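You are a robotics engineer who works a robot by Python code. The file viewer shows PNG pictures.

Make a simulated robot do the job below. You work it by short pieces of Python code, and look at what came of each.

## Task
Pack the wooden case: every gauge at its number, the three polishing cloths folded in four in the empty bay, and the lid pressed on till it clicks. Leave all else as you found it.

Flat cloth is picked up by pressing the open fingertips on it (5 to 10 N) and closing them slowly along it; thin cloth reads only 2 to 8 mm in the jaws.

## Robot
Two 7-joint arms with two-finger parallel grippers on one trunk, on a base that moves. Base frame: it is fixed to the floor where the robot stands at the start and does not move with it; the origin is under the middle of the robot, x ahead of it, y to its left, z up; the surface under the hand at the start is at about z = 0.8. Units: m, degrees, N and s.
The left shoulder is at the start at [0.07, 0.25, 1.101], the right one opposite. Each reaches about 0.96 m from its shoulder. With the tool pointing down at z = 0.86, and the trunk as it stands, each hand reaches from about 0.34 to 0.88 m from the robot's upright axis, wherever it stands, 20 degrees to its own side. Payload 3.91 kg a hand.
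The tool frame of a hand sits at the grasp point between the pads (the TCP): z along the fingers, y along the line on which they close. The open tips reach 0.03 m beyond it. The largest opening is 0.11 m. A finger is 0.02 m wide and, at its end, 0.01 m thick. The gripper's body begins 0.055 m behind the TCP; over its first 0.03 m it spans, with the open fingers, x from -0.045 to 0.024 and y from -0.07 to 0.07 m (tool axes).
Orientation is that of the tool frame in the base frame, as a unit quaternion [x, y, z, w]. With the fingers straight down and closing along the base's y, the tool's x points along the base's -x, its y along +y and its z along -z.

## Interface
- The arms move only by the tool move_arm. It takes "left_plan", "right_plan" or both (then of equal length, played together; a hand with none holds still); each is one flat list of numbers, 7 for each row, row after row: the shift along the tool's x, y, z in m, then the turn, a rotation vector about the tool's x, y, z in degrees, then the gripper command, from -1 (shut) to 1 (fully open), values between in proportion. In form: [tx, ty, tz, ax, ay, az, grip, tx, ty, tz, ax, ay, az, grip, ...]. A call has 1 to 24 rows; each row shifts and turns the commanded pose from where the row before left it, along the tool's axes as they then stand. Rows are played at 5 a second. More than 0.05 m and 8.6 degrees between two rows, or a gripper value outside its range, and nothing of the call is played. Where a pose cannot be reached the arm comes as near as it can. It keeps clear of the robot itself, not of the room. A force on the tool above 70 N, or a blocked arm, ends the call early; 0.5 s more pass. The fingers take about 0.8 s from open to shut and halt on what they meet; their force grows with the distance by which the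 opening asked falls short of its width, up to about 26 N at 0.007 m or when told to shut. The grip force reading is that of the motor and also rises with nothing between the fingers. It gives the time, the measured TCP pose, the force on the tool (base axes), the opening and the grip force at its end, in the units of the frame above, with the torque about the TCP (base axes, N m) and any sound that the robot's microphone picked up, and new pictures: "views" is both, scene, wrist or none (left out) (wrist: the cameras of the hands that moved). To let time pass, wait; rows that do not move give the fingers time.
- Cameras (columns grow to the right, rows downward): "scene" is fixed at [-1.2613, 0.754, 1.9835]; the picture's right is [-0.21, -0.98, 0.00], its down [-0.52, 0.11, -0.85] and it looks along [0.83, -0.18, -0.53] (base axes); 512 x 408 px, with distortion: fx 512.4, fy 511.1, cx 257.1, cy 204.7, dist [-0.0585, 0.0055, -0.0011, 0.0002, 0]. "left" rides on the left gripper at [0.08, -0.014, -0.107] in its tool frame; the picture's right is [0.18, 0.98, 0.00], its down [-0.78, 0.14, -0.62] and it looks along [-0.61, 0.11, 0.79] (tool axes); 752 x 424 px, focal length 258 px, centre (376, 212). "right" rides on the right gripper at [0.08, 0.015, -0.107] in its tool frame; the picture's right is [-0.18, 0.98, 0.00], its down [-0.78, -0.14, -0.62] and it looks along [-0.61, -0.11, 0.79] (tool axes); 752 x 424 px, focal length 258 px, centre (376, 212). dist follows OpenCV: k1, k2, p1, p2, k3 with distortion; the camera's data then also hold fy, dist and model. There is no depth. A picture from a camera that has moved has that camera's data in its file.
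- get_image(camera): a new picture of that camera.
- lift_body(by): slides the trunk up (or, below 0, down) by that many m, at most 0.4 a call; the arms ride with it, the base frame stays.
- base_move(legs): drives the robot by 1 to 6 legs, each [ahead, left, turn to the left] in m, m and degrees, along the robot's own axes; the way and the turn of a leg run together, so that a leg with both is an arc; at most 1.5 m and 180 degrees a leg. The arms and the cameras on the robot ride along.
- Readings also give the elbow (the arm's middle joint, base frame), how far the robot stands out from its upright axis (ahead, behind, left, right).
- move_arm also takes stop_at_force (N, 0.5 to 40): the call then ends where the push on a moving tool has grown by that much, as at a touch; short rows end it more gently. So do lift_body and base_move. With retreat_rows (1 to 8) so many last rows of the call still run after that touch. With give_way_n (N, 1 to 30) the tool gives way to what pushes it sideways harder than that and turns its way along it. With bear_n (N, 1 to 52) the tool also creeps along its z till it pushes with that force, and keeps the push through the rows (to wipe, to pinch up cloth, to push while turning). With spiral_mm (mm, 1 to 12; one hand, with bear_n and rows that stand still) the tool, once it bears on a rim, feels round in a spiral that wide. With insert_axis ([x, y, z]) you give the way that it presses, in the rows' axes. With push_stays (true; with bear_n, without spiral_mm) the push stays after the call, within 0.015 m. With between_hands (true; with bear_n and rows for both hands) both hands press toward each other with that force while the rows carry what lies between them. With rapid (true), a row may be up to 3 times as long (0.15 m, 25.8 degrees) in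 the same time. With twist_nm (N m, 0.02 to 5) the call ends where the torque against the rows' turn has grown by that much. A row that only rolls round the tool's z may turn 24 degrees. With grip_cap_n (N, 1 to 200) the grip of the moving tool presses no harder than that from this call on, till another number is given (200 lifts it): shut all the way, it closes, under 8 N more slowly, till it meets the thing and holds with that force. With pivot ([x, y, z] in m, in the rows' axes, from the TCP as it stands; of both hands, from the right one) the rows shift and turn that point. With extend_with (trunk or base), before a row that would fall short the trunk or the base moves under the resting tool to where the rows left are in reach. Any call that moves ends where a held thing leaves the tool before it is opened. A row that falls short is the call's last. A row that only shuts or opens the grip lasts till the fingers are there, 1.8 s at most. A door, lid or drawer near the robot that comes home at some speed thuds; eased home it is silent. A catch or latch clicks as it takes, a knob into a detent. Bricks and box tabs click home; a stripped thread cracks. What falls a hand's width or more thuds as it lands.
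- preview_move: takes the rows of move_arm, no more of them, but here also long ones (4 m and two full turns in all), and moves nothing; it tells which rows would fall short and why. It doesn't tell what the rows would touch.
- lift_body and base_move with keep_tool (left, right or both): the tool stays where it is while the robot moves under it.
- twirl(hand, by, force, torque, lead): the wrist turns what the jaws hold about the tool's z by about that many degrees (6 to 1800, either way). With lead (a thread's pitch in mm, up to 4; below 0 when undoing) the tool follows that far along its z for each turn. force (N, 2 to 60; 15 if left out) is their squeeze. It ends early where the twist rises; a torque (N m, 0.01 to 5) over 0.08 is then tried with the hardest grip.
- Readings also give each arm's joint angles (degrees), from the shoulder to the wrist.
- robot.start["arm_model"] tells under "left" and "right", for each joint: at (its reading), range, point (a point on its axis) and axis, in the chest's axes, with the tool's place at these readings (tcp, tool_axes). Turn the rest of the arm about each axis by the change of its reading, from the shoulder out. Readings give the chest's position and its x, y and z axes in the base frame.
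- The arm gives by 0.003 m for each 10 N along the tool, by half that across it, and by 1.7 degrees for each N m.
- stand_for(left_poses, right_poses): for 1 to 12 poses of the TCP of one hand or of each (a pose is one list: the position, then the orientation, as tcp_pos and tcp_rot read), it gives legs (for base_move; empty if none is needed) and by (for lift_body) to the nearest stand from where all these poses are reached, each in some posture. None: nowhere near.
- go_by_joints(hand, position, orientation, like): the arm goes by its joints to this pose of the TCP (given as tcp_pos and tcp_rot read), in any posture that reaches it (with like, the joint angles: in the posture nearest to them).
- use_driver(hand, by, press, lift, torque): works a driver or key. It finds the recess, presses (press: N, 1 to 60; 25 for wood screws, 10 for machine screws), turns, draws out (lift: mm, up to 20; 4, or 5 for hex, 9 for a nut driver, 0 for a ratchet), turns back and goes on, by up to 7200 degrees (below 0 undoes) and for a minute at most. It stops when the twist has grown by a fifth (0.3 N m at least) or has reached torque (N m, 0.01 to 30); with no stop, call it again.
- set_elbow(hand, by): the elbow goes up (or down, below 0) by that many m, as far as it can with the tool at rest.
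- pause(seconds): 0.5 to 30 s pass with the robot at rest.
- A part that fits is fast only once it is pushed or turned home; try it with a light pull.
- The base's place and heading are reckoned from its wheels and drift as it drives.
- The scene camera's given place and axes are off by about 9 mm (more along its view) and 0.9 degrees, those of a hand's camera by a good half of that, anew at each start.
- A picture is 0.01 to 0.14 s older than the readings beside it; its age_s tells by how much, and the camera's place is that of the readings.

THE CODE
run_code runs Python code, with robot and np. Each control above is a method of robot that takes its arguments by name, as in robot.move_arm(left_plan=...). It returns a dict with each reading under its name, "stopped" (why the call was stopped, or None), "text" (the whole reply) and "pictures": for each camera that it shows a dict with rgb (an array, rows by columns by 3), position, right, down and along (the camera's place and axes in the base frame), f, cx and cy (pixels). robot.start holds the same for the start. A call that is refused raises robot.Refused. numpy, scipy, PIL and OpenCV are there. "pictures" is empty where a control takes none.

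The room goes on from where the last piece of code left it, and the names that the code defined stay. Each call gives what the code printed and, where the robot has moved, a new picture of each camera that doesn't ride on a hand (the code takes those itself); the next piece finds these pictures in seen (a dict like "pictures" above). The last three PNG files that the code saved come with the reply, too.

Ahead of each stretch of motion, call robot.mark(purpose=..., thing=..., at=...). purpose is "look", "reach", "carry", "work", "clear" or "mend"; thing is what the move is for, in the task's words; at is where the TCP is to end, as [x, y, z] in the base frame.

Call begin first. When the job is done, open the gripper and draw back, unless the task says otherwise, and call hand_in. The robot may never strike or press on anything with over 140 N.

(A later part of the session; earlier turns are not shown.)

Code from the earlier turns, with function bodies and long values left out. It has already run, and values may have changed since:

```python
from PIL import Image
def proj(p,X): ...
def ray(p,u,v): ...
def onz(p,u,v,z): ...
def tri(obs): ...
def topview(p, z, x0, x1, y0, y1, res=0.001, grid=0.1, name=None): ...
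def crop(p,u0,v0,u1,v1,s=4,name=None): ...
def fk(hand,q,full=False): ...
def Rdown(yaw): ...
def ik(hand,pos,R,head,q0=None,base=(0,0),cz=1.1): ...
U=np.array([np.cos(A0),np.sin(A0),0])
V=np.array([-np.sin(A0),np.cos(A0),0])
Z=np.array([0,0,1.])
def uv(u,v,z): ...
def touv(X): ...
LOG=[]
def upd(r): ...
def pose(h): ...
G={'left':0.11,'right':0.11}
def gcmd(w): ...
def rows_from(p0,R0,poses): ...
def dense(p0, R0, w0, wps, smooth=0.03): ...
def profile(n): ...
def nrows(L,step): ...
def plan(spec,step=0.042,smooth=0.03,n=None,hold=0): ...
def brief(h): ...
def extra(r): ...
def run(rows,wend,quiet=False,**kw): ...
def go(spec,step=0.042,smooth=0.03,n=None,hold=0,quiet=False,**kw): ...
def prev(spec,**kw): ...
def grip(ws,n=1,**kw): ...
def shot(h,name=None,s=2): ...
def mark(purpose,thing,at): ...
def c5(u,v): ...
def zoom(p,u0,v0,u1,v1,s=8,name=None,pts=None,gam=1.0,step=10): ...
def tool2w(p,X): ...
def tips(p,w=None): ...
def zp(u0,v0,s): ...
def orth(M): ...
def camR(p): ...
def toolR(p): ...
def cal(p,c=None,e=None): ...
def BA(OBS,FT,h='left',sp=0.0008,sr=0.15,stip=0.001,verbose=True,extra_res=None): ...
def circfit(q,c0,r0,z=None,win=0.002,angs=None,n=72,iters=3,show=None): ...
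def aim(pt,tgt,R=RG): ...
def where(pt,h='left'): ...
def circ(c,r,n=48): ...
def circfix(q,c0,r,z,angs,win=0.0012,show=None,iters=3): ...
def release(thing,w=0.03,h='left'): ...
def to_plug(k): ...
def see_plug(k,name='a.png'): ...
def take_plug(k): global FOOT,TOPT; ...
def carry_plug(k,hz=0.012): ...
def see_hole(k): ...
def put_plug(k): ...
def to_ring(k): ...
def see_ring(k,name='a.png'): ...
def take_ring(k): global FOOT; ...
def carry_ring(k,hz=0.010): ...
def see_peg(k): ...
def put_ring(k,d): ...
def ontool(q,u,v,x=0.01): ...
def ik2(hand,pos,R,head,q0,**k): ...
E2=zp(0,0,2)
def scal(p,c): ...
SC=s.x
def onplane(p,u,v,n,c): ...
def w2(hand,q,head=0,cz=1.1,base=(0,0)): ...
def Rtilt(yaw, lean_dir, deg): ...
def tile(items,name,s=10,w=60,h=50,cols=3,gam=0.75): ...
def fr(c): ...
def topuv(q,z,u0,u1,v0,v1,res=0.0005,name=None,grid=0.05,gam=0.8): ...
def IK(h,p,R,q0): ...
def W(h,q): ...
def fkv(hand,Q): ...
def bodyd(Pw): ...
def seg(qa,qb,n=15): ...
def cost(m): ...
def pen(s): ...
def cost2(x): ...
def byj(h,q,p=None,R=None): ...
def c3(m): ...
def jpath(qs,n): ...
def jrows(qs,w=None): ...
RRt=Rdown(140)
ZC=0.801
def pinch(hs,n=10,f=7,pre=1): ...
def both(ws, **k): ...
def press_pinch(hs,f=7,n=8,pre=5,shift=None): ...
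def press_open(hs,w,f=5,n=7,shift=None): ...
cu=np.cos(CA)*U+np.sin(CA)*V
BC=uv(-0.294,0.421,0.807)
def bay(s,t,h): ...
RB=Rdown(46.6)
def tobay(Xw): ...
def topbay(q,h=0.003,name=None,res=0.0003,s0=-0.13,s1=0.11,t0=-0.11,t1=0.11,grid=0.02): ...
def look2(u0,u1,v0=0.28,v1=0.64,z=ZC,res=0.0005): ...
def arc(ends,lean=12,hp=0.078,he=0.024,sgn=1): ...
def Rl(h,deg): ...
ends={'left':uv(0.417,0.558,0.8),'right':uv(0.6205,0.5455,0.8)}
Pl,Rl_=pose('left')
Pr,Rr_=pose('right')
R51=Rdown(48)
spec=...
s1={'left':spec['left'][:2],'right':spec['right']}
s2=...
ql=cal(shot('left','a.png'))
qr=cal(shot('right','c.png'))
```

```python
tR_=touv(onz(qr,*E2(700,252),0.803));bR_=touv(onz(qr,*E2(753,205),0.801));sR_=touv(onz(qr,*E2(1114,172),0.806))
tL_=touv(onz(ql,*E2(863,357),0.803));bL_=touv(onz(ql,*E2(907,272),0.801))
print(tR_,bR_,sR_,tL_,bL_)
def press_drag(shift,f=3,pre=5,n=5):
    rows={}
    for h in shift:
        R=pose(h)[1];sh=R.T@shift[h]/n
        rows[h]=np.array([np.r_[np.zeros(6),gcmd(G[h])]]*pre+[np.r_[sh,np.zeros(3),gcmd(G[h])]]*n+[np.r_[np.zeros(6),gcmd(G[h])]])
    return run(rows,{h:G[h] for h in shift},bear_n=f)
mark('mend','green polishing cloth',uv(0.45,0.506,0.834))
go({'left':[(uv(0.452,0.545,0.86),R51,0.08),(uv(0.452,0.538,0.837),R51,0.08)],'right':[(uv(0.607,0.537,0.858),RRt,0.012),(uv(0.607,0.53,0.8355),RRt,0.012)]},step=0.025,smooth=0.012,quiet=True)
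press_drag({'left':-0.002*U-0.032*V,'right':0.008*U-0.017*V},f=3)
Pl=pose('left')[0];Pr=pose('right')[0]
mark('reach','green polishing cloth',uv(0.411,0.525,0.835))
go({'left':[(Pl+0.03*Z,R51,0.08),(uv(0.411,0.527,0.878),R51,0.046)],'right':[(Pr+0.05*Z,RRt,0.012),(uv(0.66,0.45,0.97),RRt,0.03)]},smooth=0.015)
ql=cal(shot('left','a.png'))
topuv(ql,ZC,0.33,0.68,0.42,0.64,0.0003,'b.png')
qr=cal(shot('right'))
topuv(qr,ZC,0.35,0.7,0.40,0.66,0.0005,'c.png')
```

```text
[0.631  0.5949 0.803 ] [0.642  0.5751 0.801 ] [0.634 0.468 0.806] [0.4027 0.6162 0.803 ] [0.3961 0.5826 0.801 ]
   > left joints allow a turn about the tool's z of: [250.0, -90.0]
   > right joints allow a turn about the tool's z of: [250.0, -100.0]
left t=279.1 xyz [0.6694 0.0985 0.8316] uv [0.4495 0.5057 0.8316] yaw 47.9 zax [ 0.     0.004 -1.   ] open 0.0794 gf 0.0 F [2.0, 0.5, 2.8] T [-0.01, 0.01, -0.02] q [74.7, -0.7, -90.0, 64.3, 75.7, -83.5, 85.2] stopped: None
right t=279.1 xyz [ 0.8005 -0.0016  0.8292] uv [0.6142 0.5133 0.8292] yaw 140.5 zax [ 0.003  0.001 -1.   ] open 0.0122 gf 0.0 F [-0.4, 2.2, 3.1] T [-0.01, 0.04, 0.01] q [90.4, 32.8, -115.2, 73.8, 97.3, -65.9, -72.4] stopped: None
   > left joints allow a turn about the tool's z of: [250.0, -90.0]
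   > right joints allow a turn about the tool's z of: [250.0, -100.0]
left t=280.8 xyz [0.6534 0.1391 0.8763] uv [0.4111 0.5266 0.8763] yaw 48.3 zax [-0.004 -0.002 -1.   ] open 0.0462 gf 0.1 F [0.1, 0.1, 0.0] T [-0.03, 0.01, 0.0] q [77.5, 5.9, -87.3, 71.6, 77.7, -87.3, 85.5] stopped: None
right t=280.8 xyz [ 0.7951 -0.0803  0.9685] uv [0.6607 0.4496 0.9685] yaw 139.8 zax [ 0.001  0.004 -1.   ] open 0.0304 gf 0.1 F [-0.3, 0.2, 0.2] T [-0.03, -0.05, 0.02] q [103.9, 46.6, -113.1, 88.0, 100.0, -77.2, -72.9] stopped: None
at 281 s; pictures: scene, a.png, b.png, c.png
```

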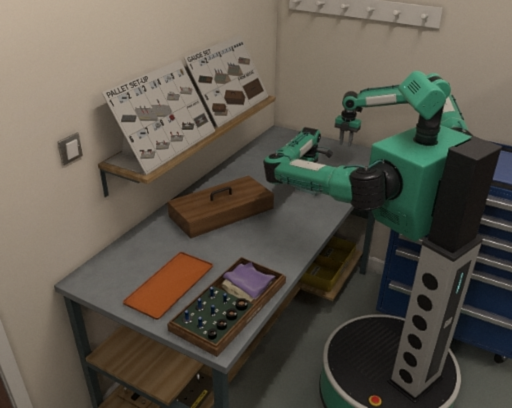

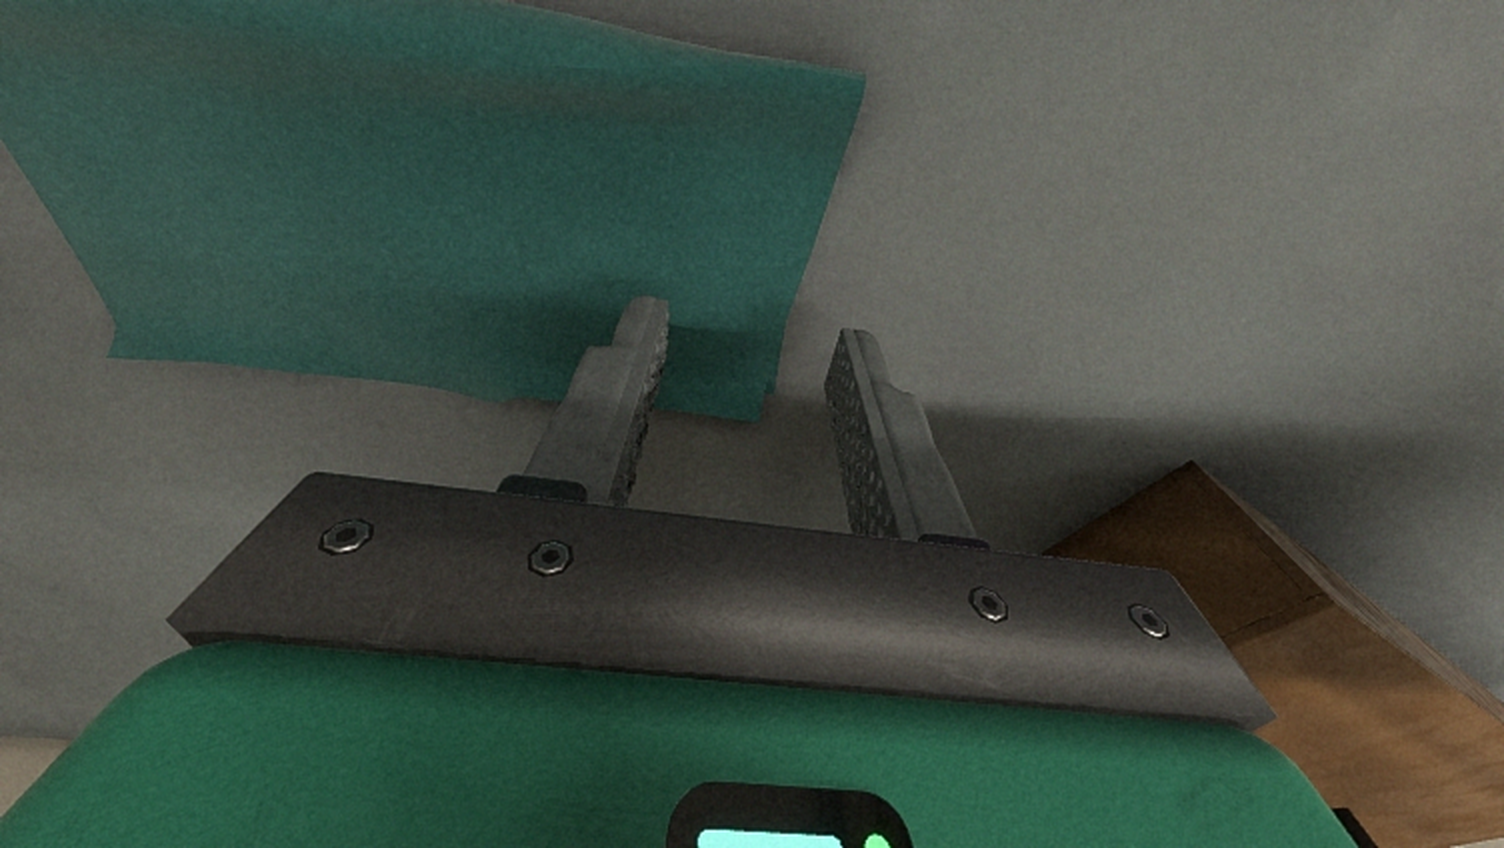

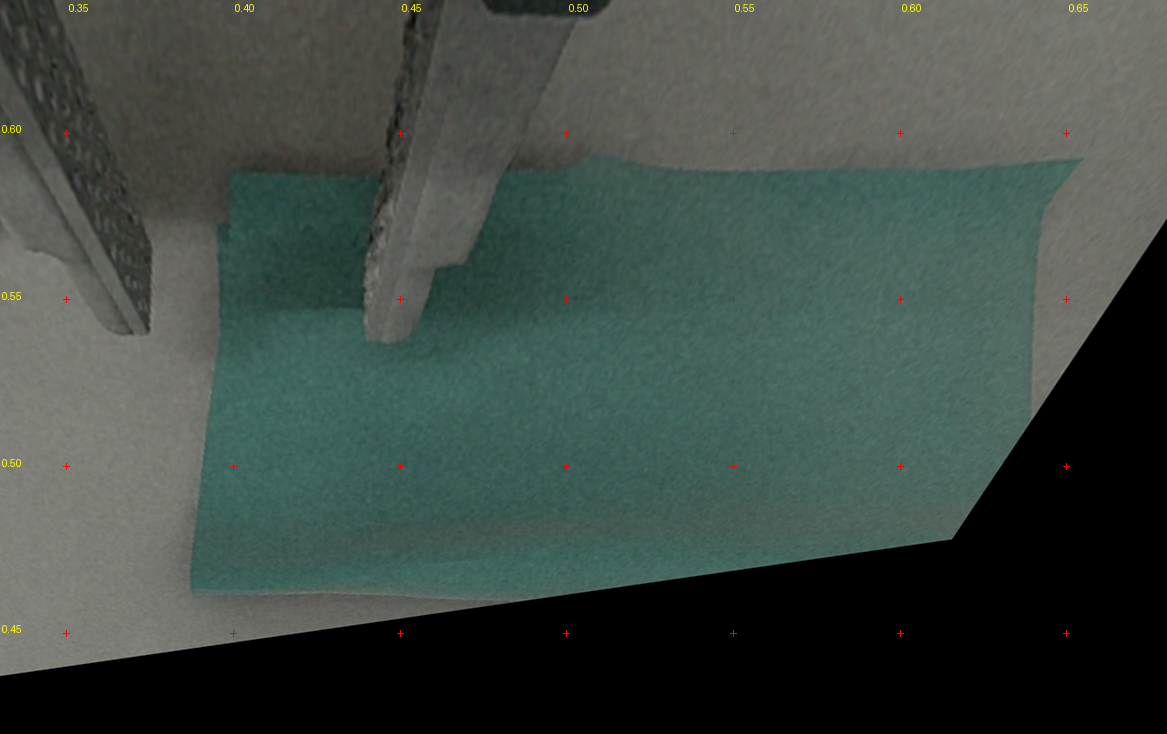

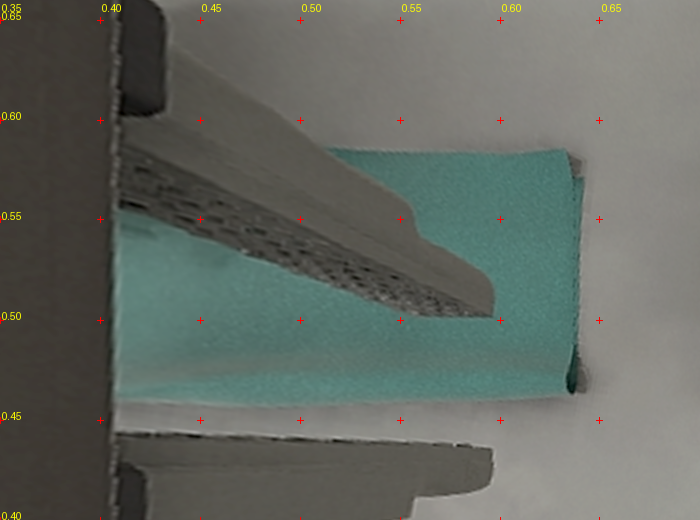

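```python
go({'left':[(uv(0.412,0.522,0.838),R51,0.046)]},step=0.02,quiet=True)
mark('work','green polishing cloth',uv(0.433,0.522,0.832))
press_pinch(['left'],f=8,n=10,shift={'left':0.021*U})
ql=cal(shot('left','a.png'))
```

```text
> left_mean force: [-2.85, 2.12, 7.9]
   > right_mean force: [0.13, 0.35, -0.01]
   > left joints allow a turn about the tool's z of: [250.0, -90.0]
left t=285.1 xyz [0.6672 0.1232 0.8313] uv [0.4319 0.5232 0.8313] yaw 48.0 zax [ 0.004 -0.    -1.   ] open 0.0052 gf 4.4 F [-3.0, 1.9, 8.4] T [0.01, 0.02, -0.01] q [74.3, 1.8, -89.2, 65.0, 75.3, -83.4, 83.3] stopped: None
at 285 s; pictures: scene, a.png
```

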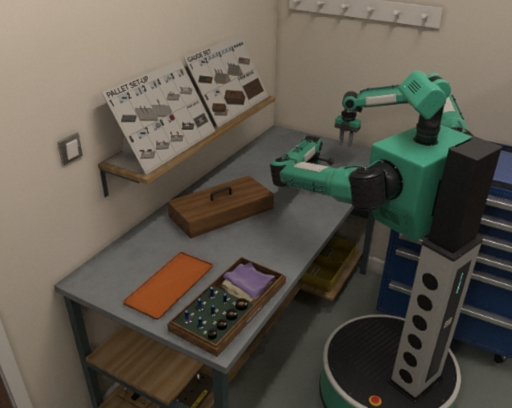

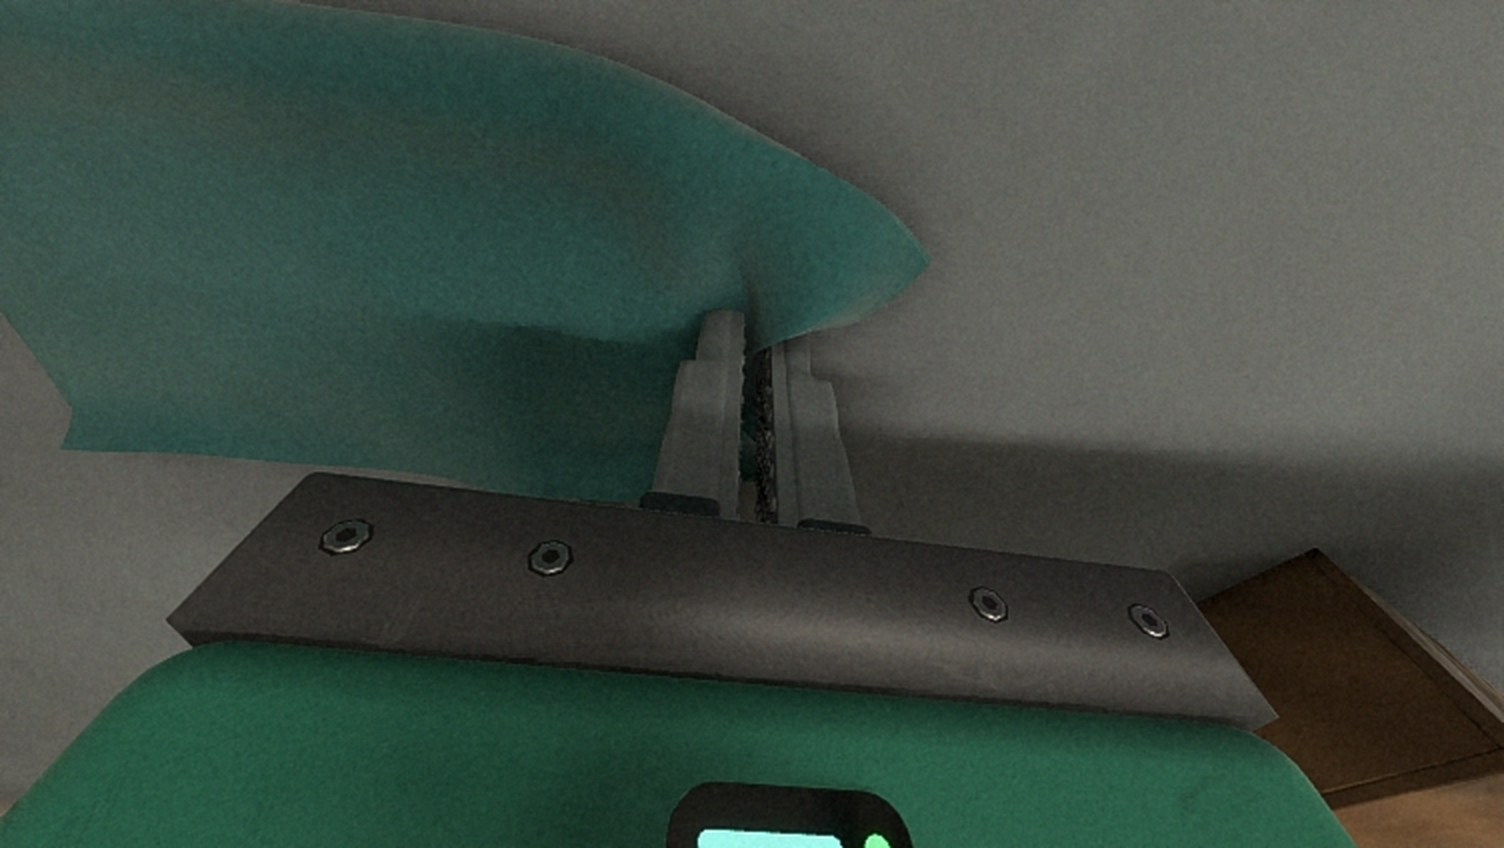

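```python
sp={'left':[(uv(0.425,0.520,0.865),R51,0),(uv(0.39,0.50,0.905),Rdown(58),0),(uv(0.32,0.455,0.935),Rdown(60),0),(uv(0.21,0.415,0.95),Rdown(52),0),(bay(0.33,0.002,0.122),RB,0),(bay(0.135,0.0,0.125),RB,0)]}
pl_=plan(sp,0.04,0.02,None,0);print(len(pl_['left'][0]))
prev(sp,step=0.04,smooth=0.02)
mark('carry','green polishing cloth',bay(0.135,0,0.125))
go(sp,step=0.024,smooth=0.02)
ql=cal(shot('left','a.png'))
topbay(ql,-0.004,'b.png',res=0.0003,s0=0.03,s1=0.38)
ps=shot('scene');Image.fromarray(ps['rgb'][180:320,200:340]).resize((980,980),Image.LANCZOS).save('c.png')
```

```text
19
every row is in reach
   > left joints allow a turn about the tool's z of: [280.0, -60.0]
   > left joints allow a turn about the tool's z of: [230.0, -110.0]
left t=292.8 xyz [0.1441 0.4179 0.9579] uv [-0.1582  0.4128  0.9579] yaw 46.8 zax [-0.002 -0.001 -1.   ] open 0.0022 gf 25.9 F [0.0, 0.2, -0.2] T [-0.05, 0.0, 0.01] q [71.6, 100.3, -79.2, 139.4, 86.4, -82.7, 57.8] stopped: None
at 293 s; pictures: scene, a.png, b.png, c.png
```

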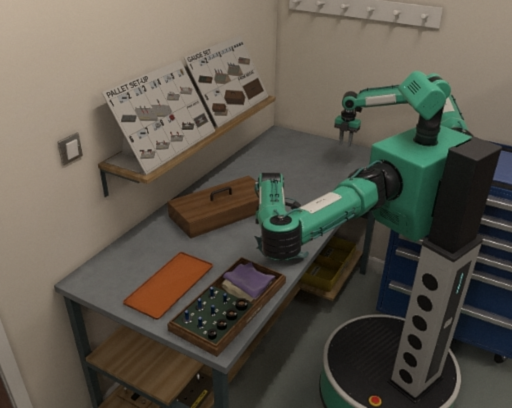

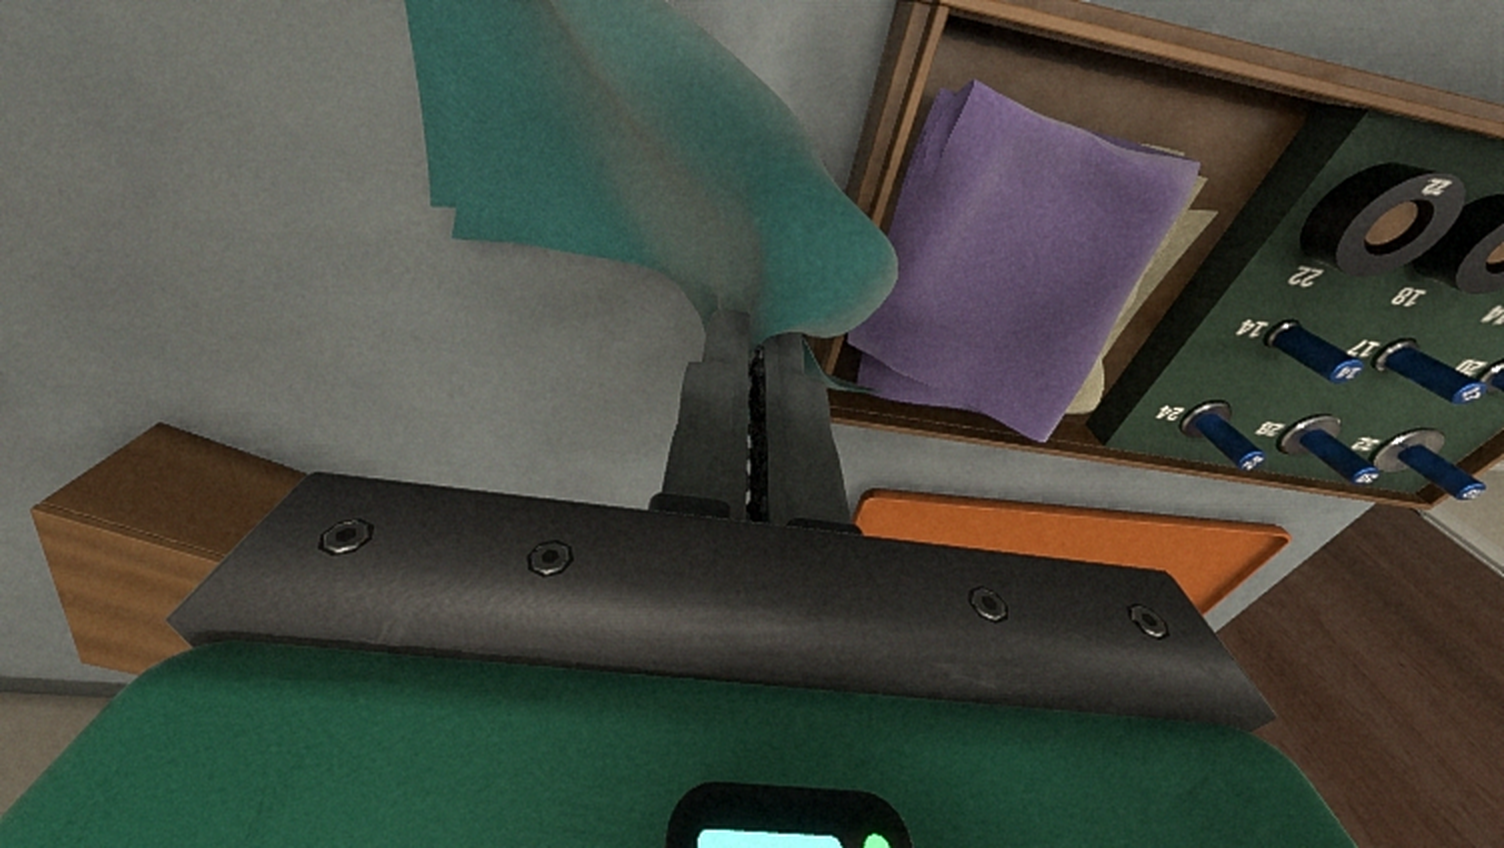

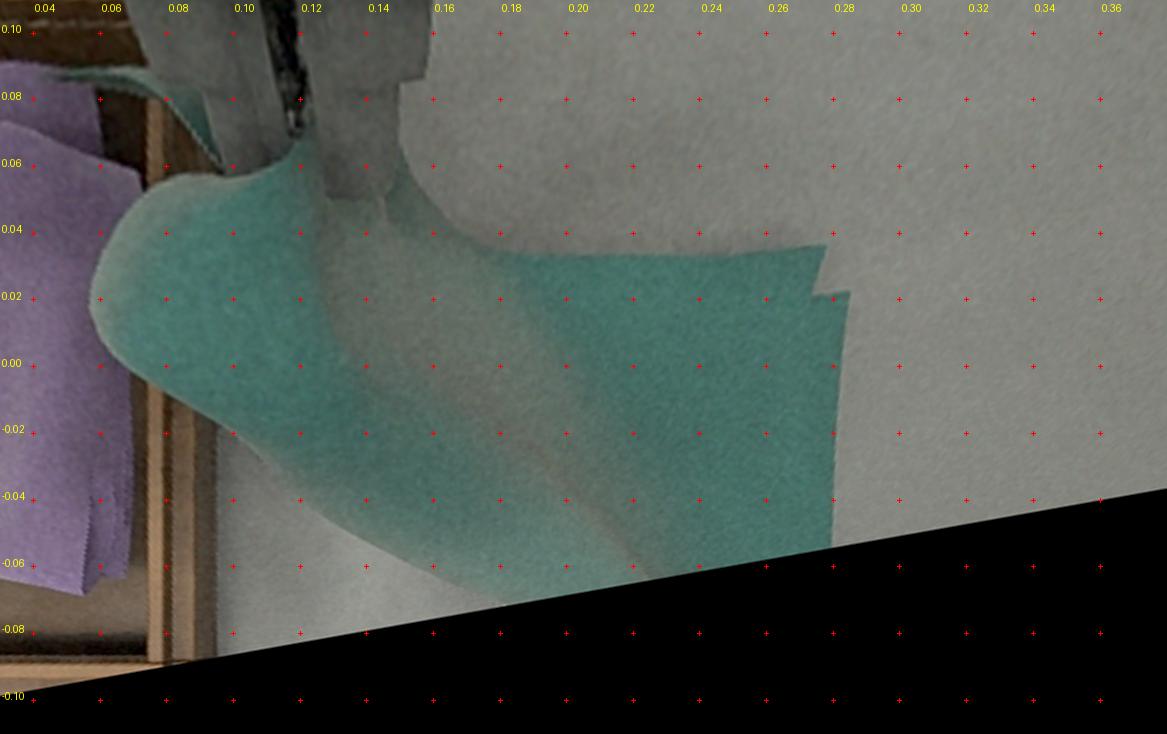

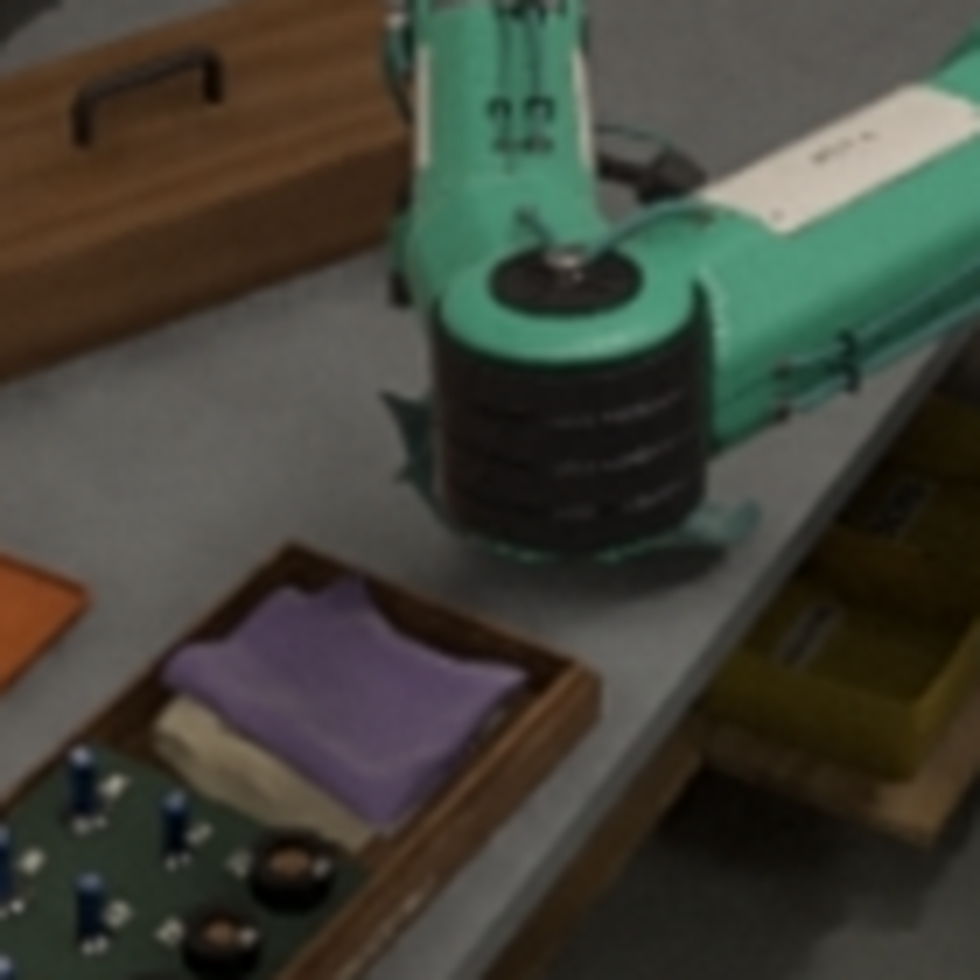

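```python
acc=np.mean([shot('left')['rgb'].astype(float) for i in range(6)],0)
im=np.clip(255*((acc[60:270,290:500]/255.)**0.7)*1.35,0,255).astype(np.uint8)
Image.fromarray(im).resize((1260,1260),Image.LANCZOS).save('a.png')
acc=np.mean([shot('scene')['rgb'].astype(float) for i in range(8)],0)
im=np.clip(255*((acc[215:280,240:315]/255.)**0.7)*1.4,0,255).astype(np.uint8)
Image.fromarray(im).resize((1125,975),Image.BICUBIC).save('b.png')
for t in LOG[-2:]:
    print([l for l in t.split('\n') if 'left_opening' in l or 'left_grip' in l or 'left_tcp_pos' in l])
```

```text
['left_tcp_pos: [0.3992, 0.2032, 0.9483]', 'left_opening: 0.0022', 'left_grip_force: 25.6']
['left_tcp_pos: [0.1441, 0.4179, 0.9579]', 'left_opening: 0.0022', 'left_grip_force: 25.9']
at 293 s; pictures: a.png, b.png
```

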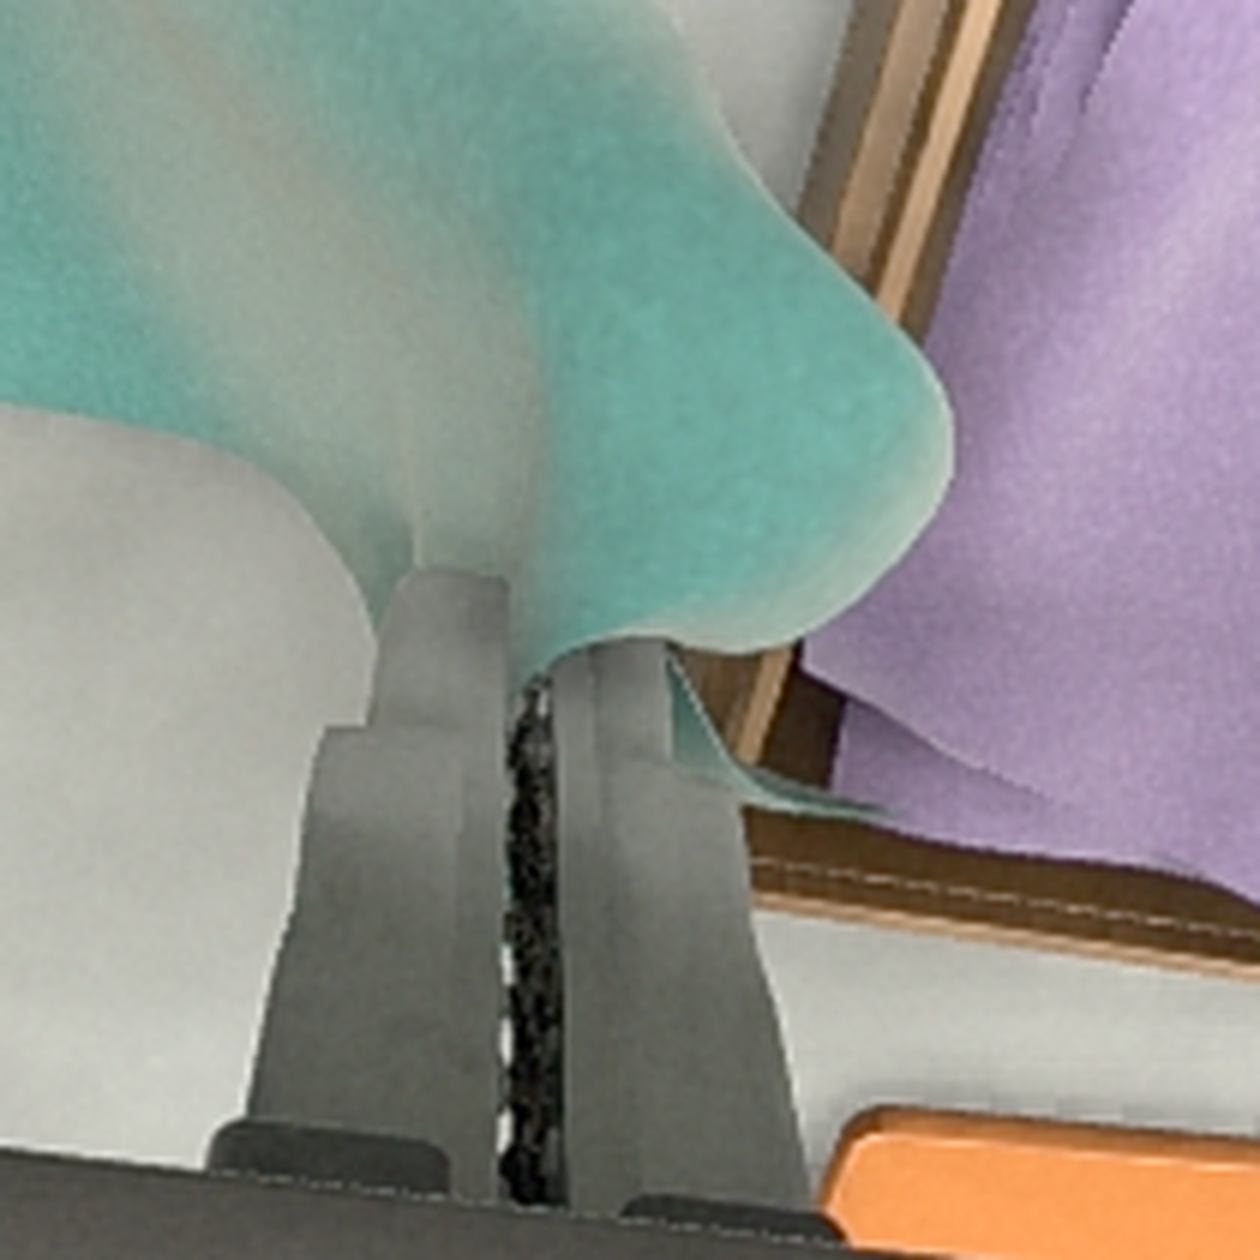

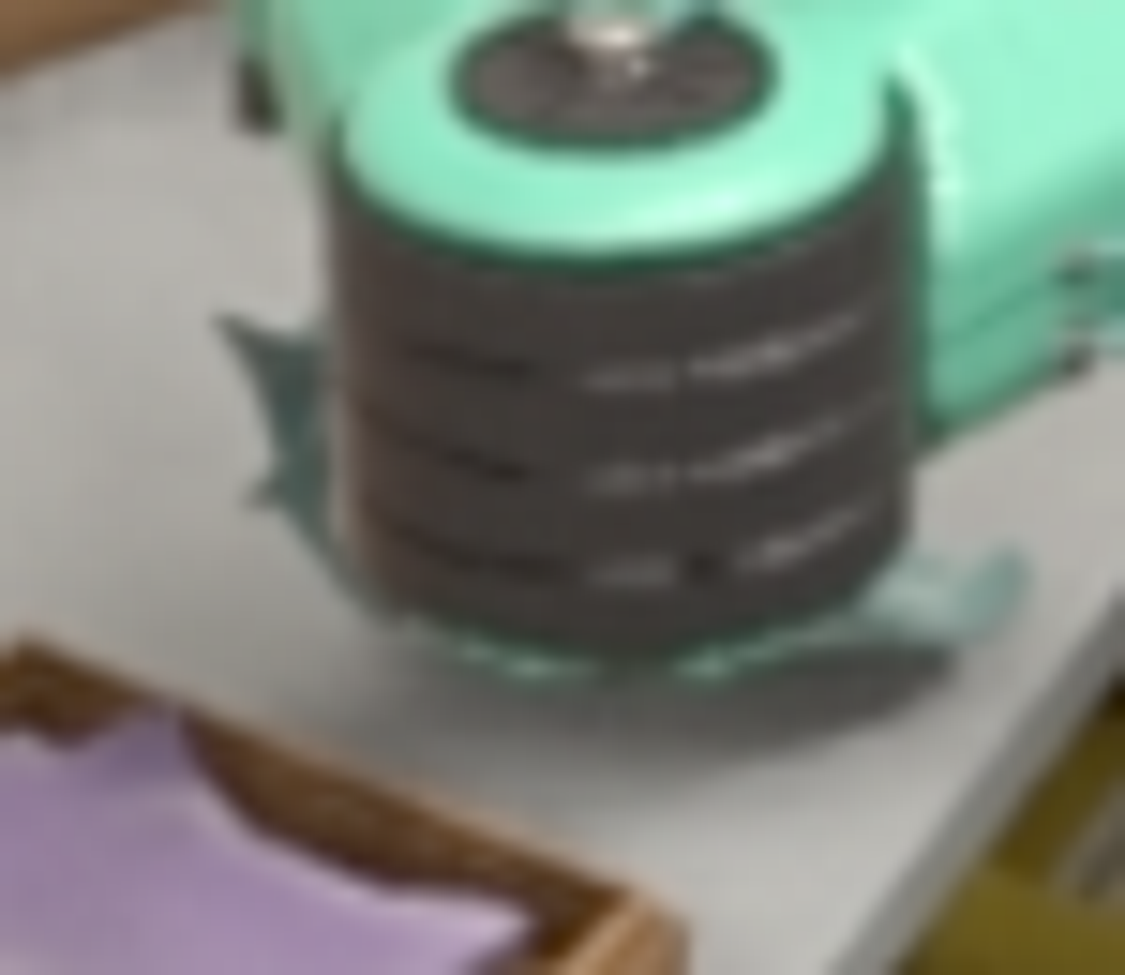

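```python
sq=scal(shot('scene'),SC)
print('tip',tobay(pose('left')[0]-0.03*Z))
for c_ in [(254.0,235.7),(256.2,248.0)]:
    X,er=tri([(ql,438,195),(sq,*c_)]);print(tobay(X).round(4),np.round(er,4))
    for s_ in [0.10,0.12,0.14]:
        print('   on s',s_,tobay(onplane(sq,*c_,cu,BC@cu+s_)).round(3))
print('tail spine', tobay(onz(sq,240+1025/15-.5,215+565/15-.5,0.815)).round(3))
```

```text
tip [ 0.136  -0.0002  0.1209]
[0.0963 0.0195 0.134 ] [0.0161 0.0161]
   on s 0.1 [0.1   0.036 0.139]
   on s 0.12 [0.12  0.049 0.122]
   on s 0.14 [0.14  0.061 0.104]
[0.0879 0.0196 0.1015] [0.0011 0.0011]
   on s 0.1 [0.1   0.026 0.09 ]
   on s 0.12 [0.12  0.039 0.072]
   on s 0.14 [0.14  0.051 0.054]
tail spine [ 0.275 -0.09   0.008]
at 293 s; pictures: none, as the robot has not moved
```

```python
mark('carry','green polishing cloth',bay(-0.02,0.018,0.198))
sp={'left':[(bay(0.09,0.016,0.152),RB,0),(bay(0.05,0.02,0.178),RB,0),(bay(0.012,0.02,0.197),RB,0),(bay(-0.02,0.018,0.20),RB,0)]}
go(sp,step=0.014,smooth=0.015)
ql=cal(shot('left','a.png'))
topbay(ql,0.035,'b.png',res=0.00025,s0=-0.11,s1=0.14)
acc=np.mean([shot('scene')['rgb'].astype(float) for i in range(4)],0)
Image.fromarray(np.clip(255*((acc[215:315,205:305]/255.)**0.75)*1.3,0,255).astype(np.uint8)).resize((1000,1000),Image.BICUBIC).save('c.png')
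```

```text
> left joints allow a turn about the tool's z of: [200.0, -140.0]
left t=296.2 xyz [0.0437 0.5387 1.0355] uv [-0.3128  0.4408  1.0355] yaw 46.3 zax [-0.002 -0.001 -1.   ] open 0.0022 gf 26.2 F [0.3, -0.1, -0.2] T [0.0, 0.04, 0.01] q [79.7, 115.5, -75.0, 123.6, 96.8, -92.2, 26.5] stopped: None
at 297 s; pictures: scene, a.png, b.png, c.png
```

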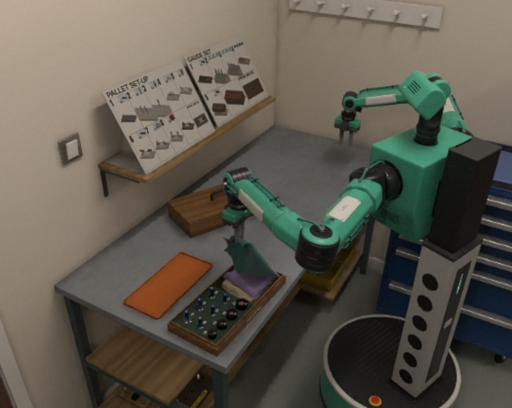

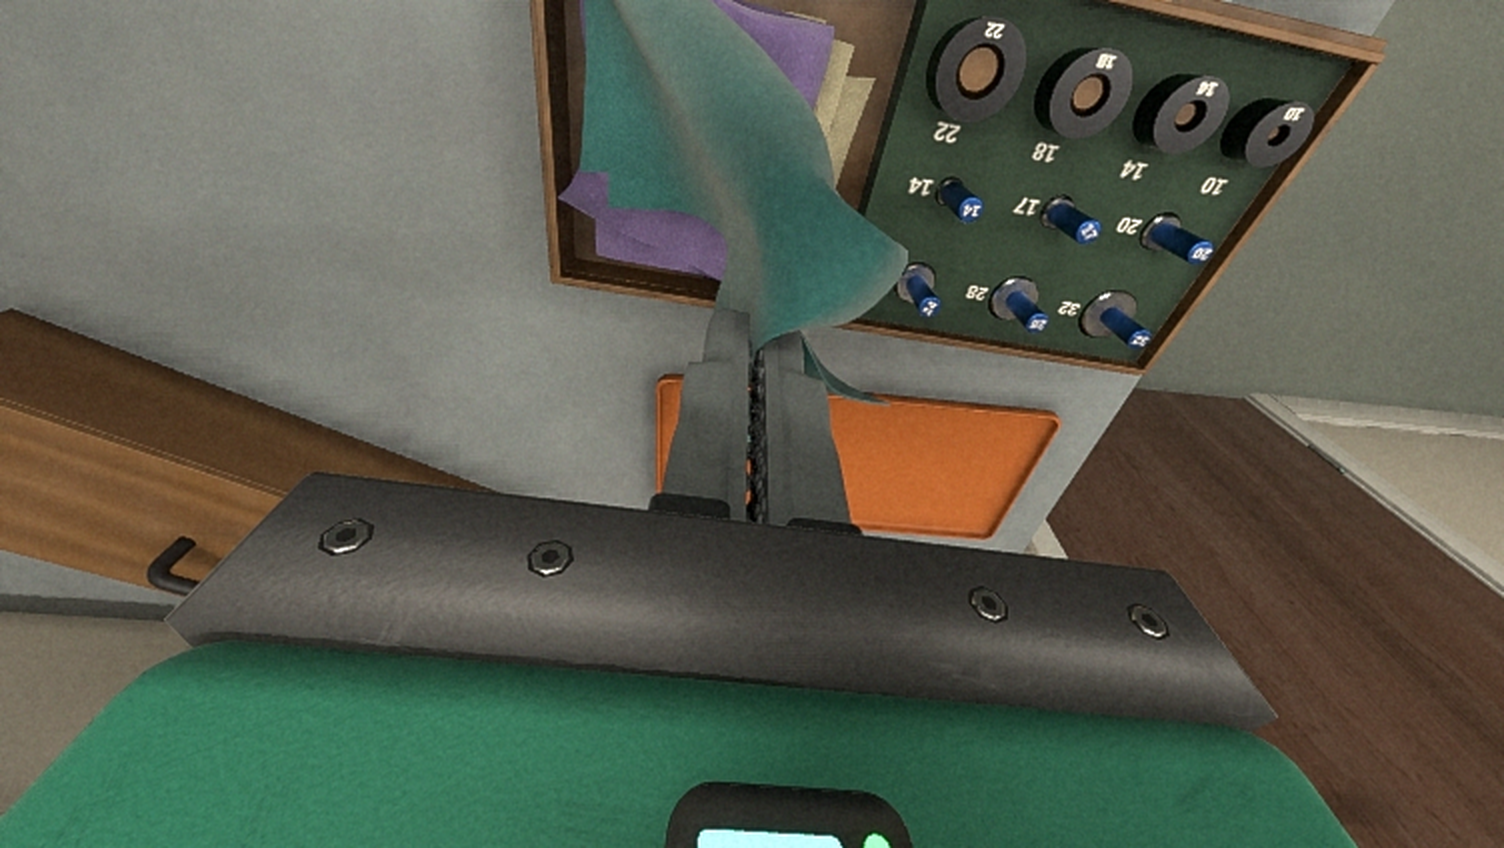

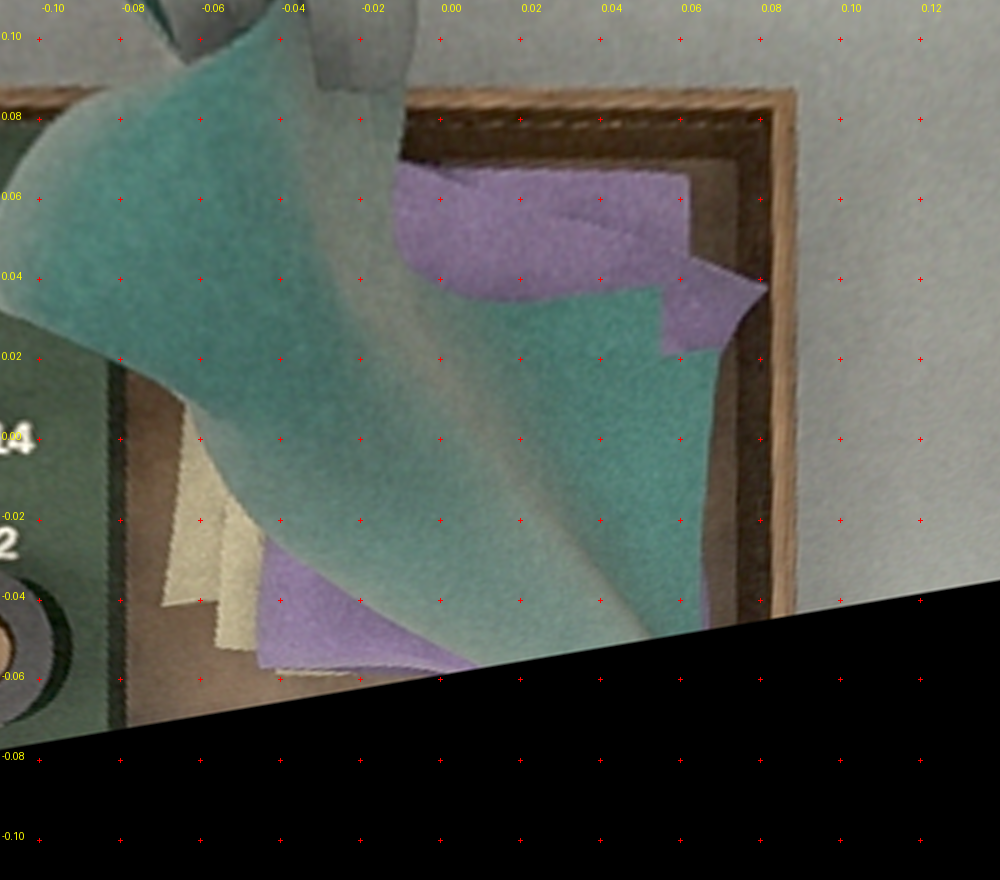

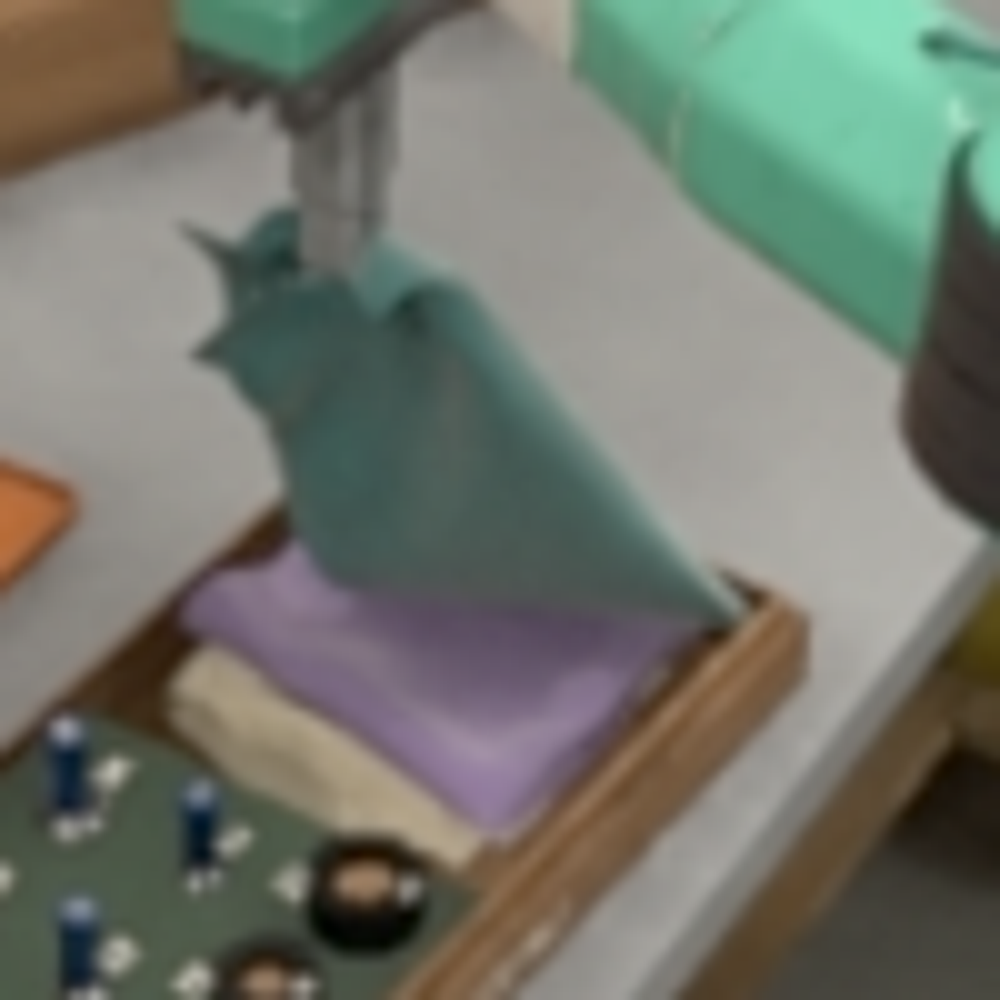

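```python
def sview(name,x0=205,y0=215,w=100,n=4):
    acc=np.mean([shot('scene')['rgb'].astype(float) for i in range(n)],0)
    Image.fromarray(np.clip(255*((acc[y0:y0+w,x0:x0+w]/255.)**0.75)*1.3,0,255).astype(np.uint8)).resize((1000,1000),Image.BICUBIC).save(name)
print('spine end',tobay(onz(sq,205+745/10-.5,215+615/10-.5,0.835)).round(3))
mark('mend','green polishing cloth',bay(0.035,0.014,0.236))
sp={'left':[(bay(0.01,0.016,0.219),RB,0),(bay(0.036,0.014,0.237),RB,0)]}
go(sp,step=0.012,smooth=0.015,hold=1)
ql=cal(shot('left','a.png'))
topbay(ql,0.035,'b.png',res=0.00025,s0=-0.11,s1=0.14)
sview('c.png')
```

```text
spine end [ 0.079 -0.08   0.028]
   > left joints allow a turn about the tool's z of: [210.0, -130.0]
left t=298.7 xyz [0.0814 0.4974 1.0747] uv [-0.2574  0.4334  1.0747] yaw 46.7 zax [ 0.001 -0.002 -1.   ] open 0.0022 gf 26.3 F [-0.1, 0.5, -0.3] T [-0.08, -0.02, 0.01] q [81.4, 110.6, -67.6, 128.4, 101.4, -99.1, 37.5] stopped: None
at 299 s; pictures: scene, a.png, b.png, c.png
```

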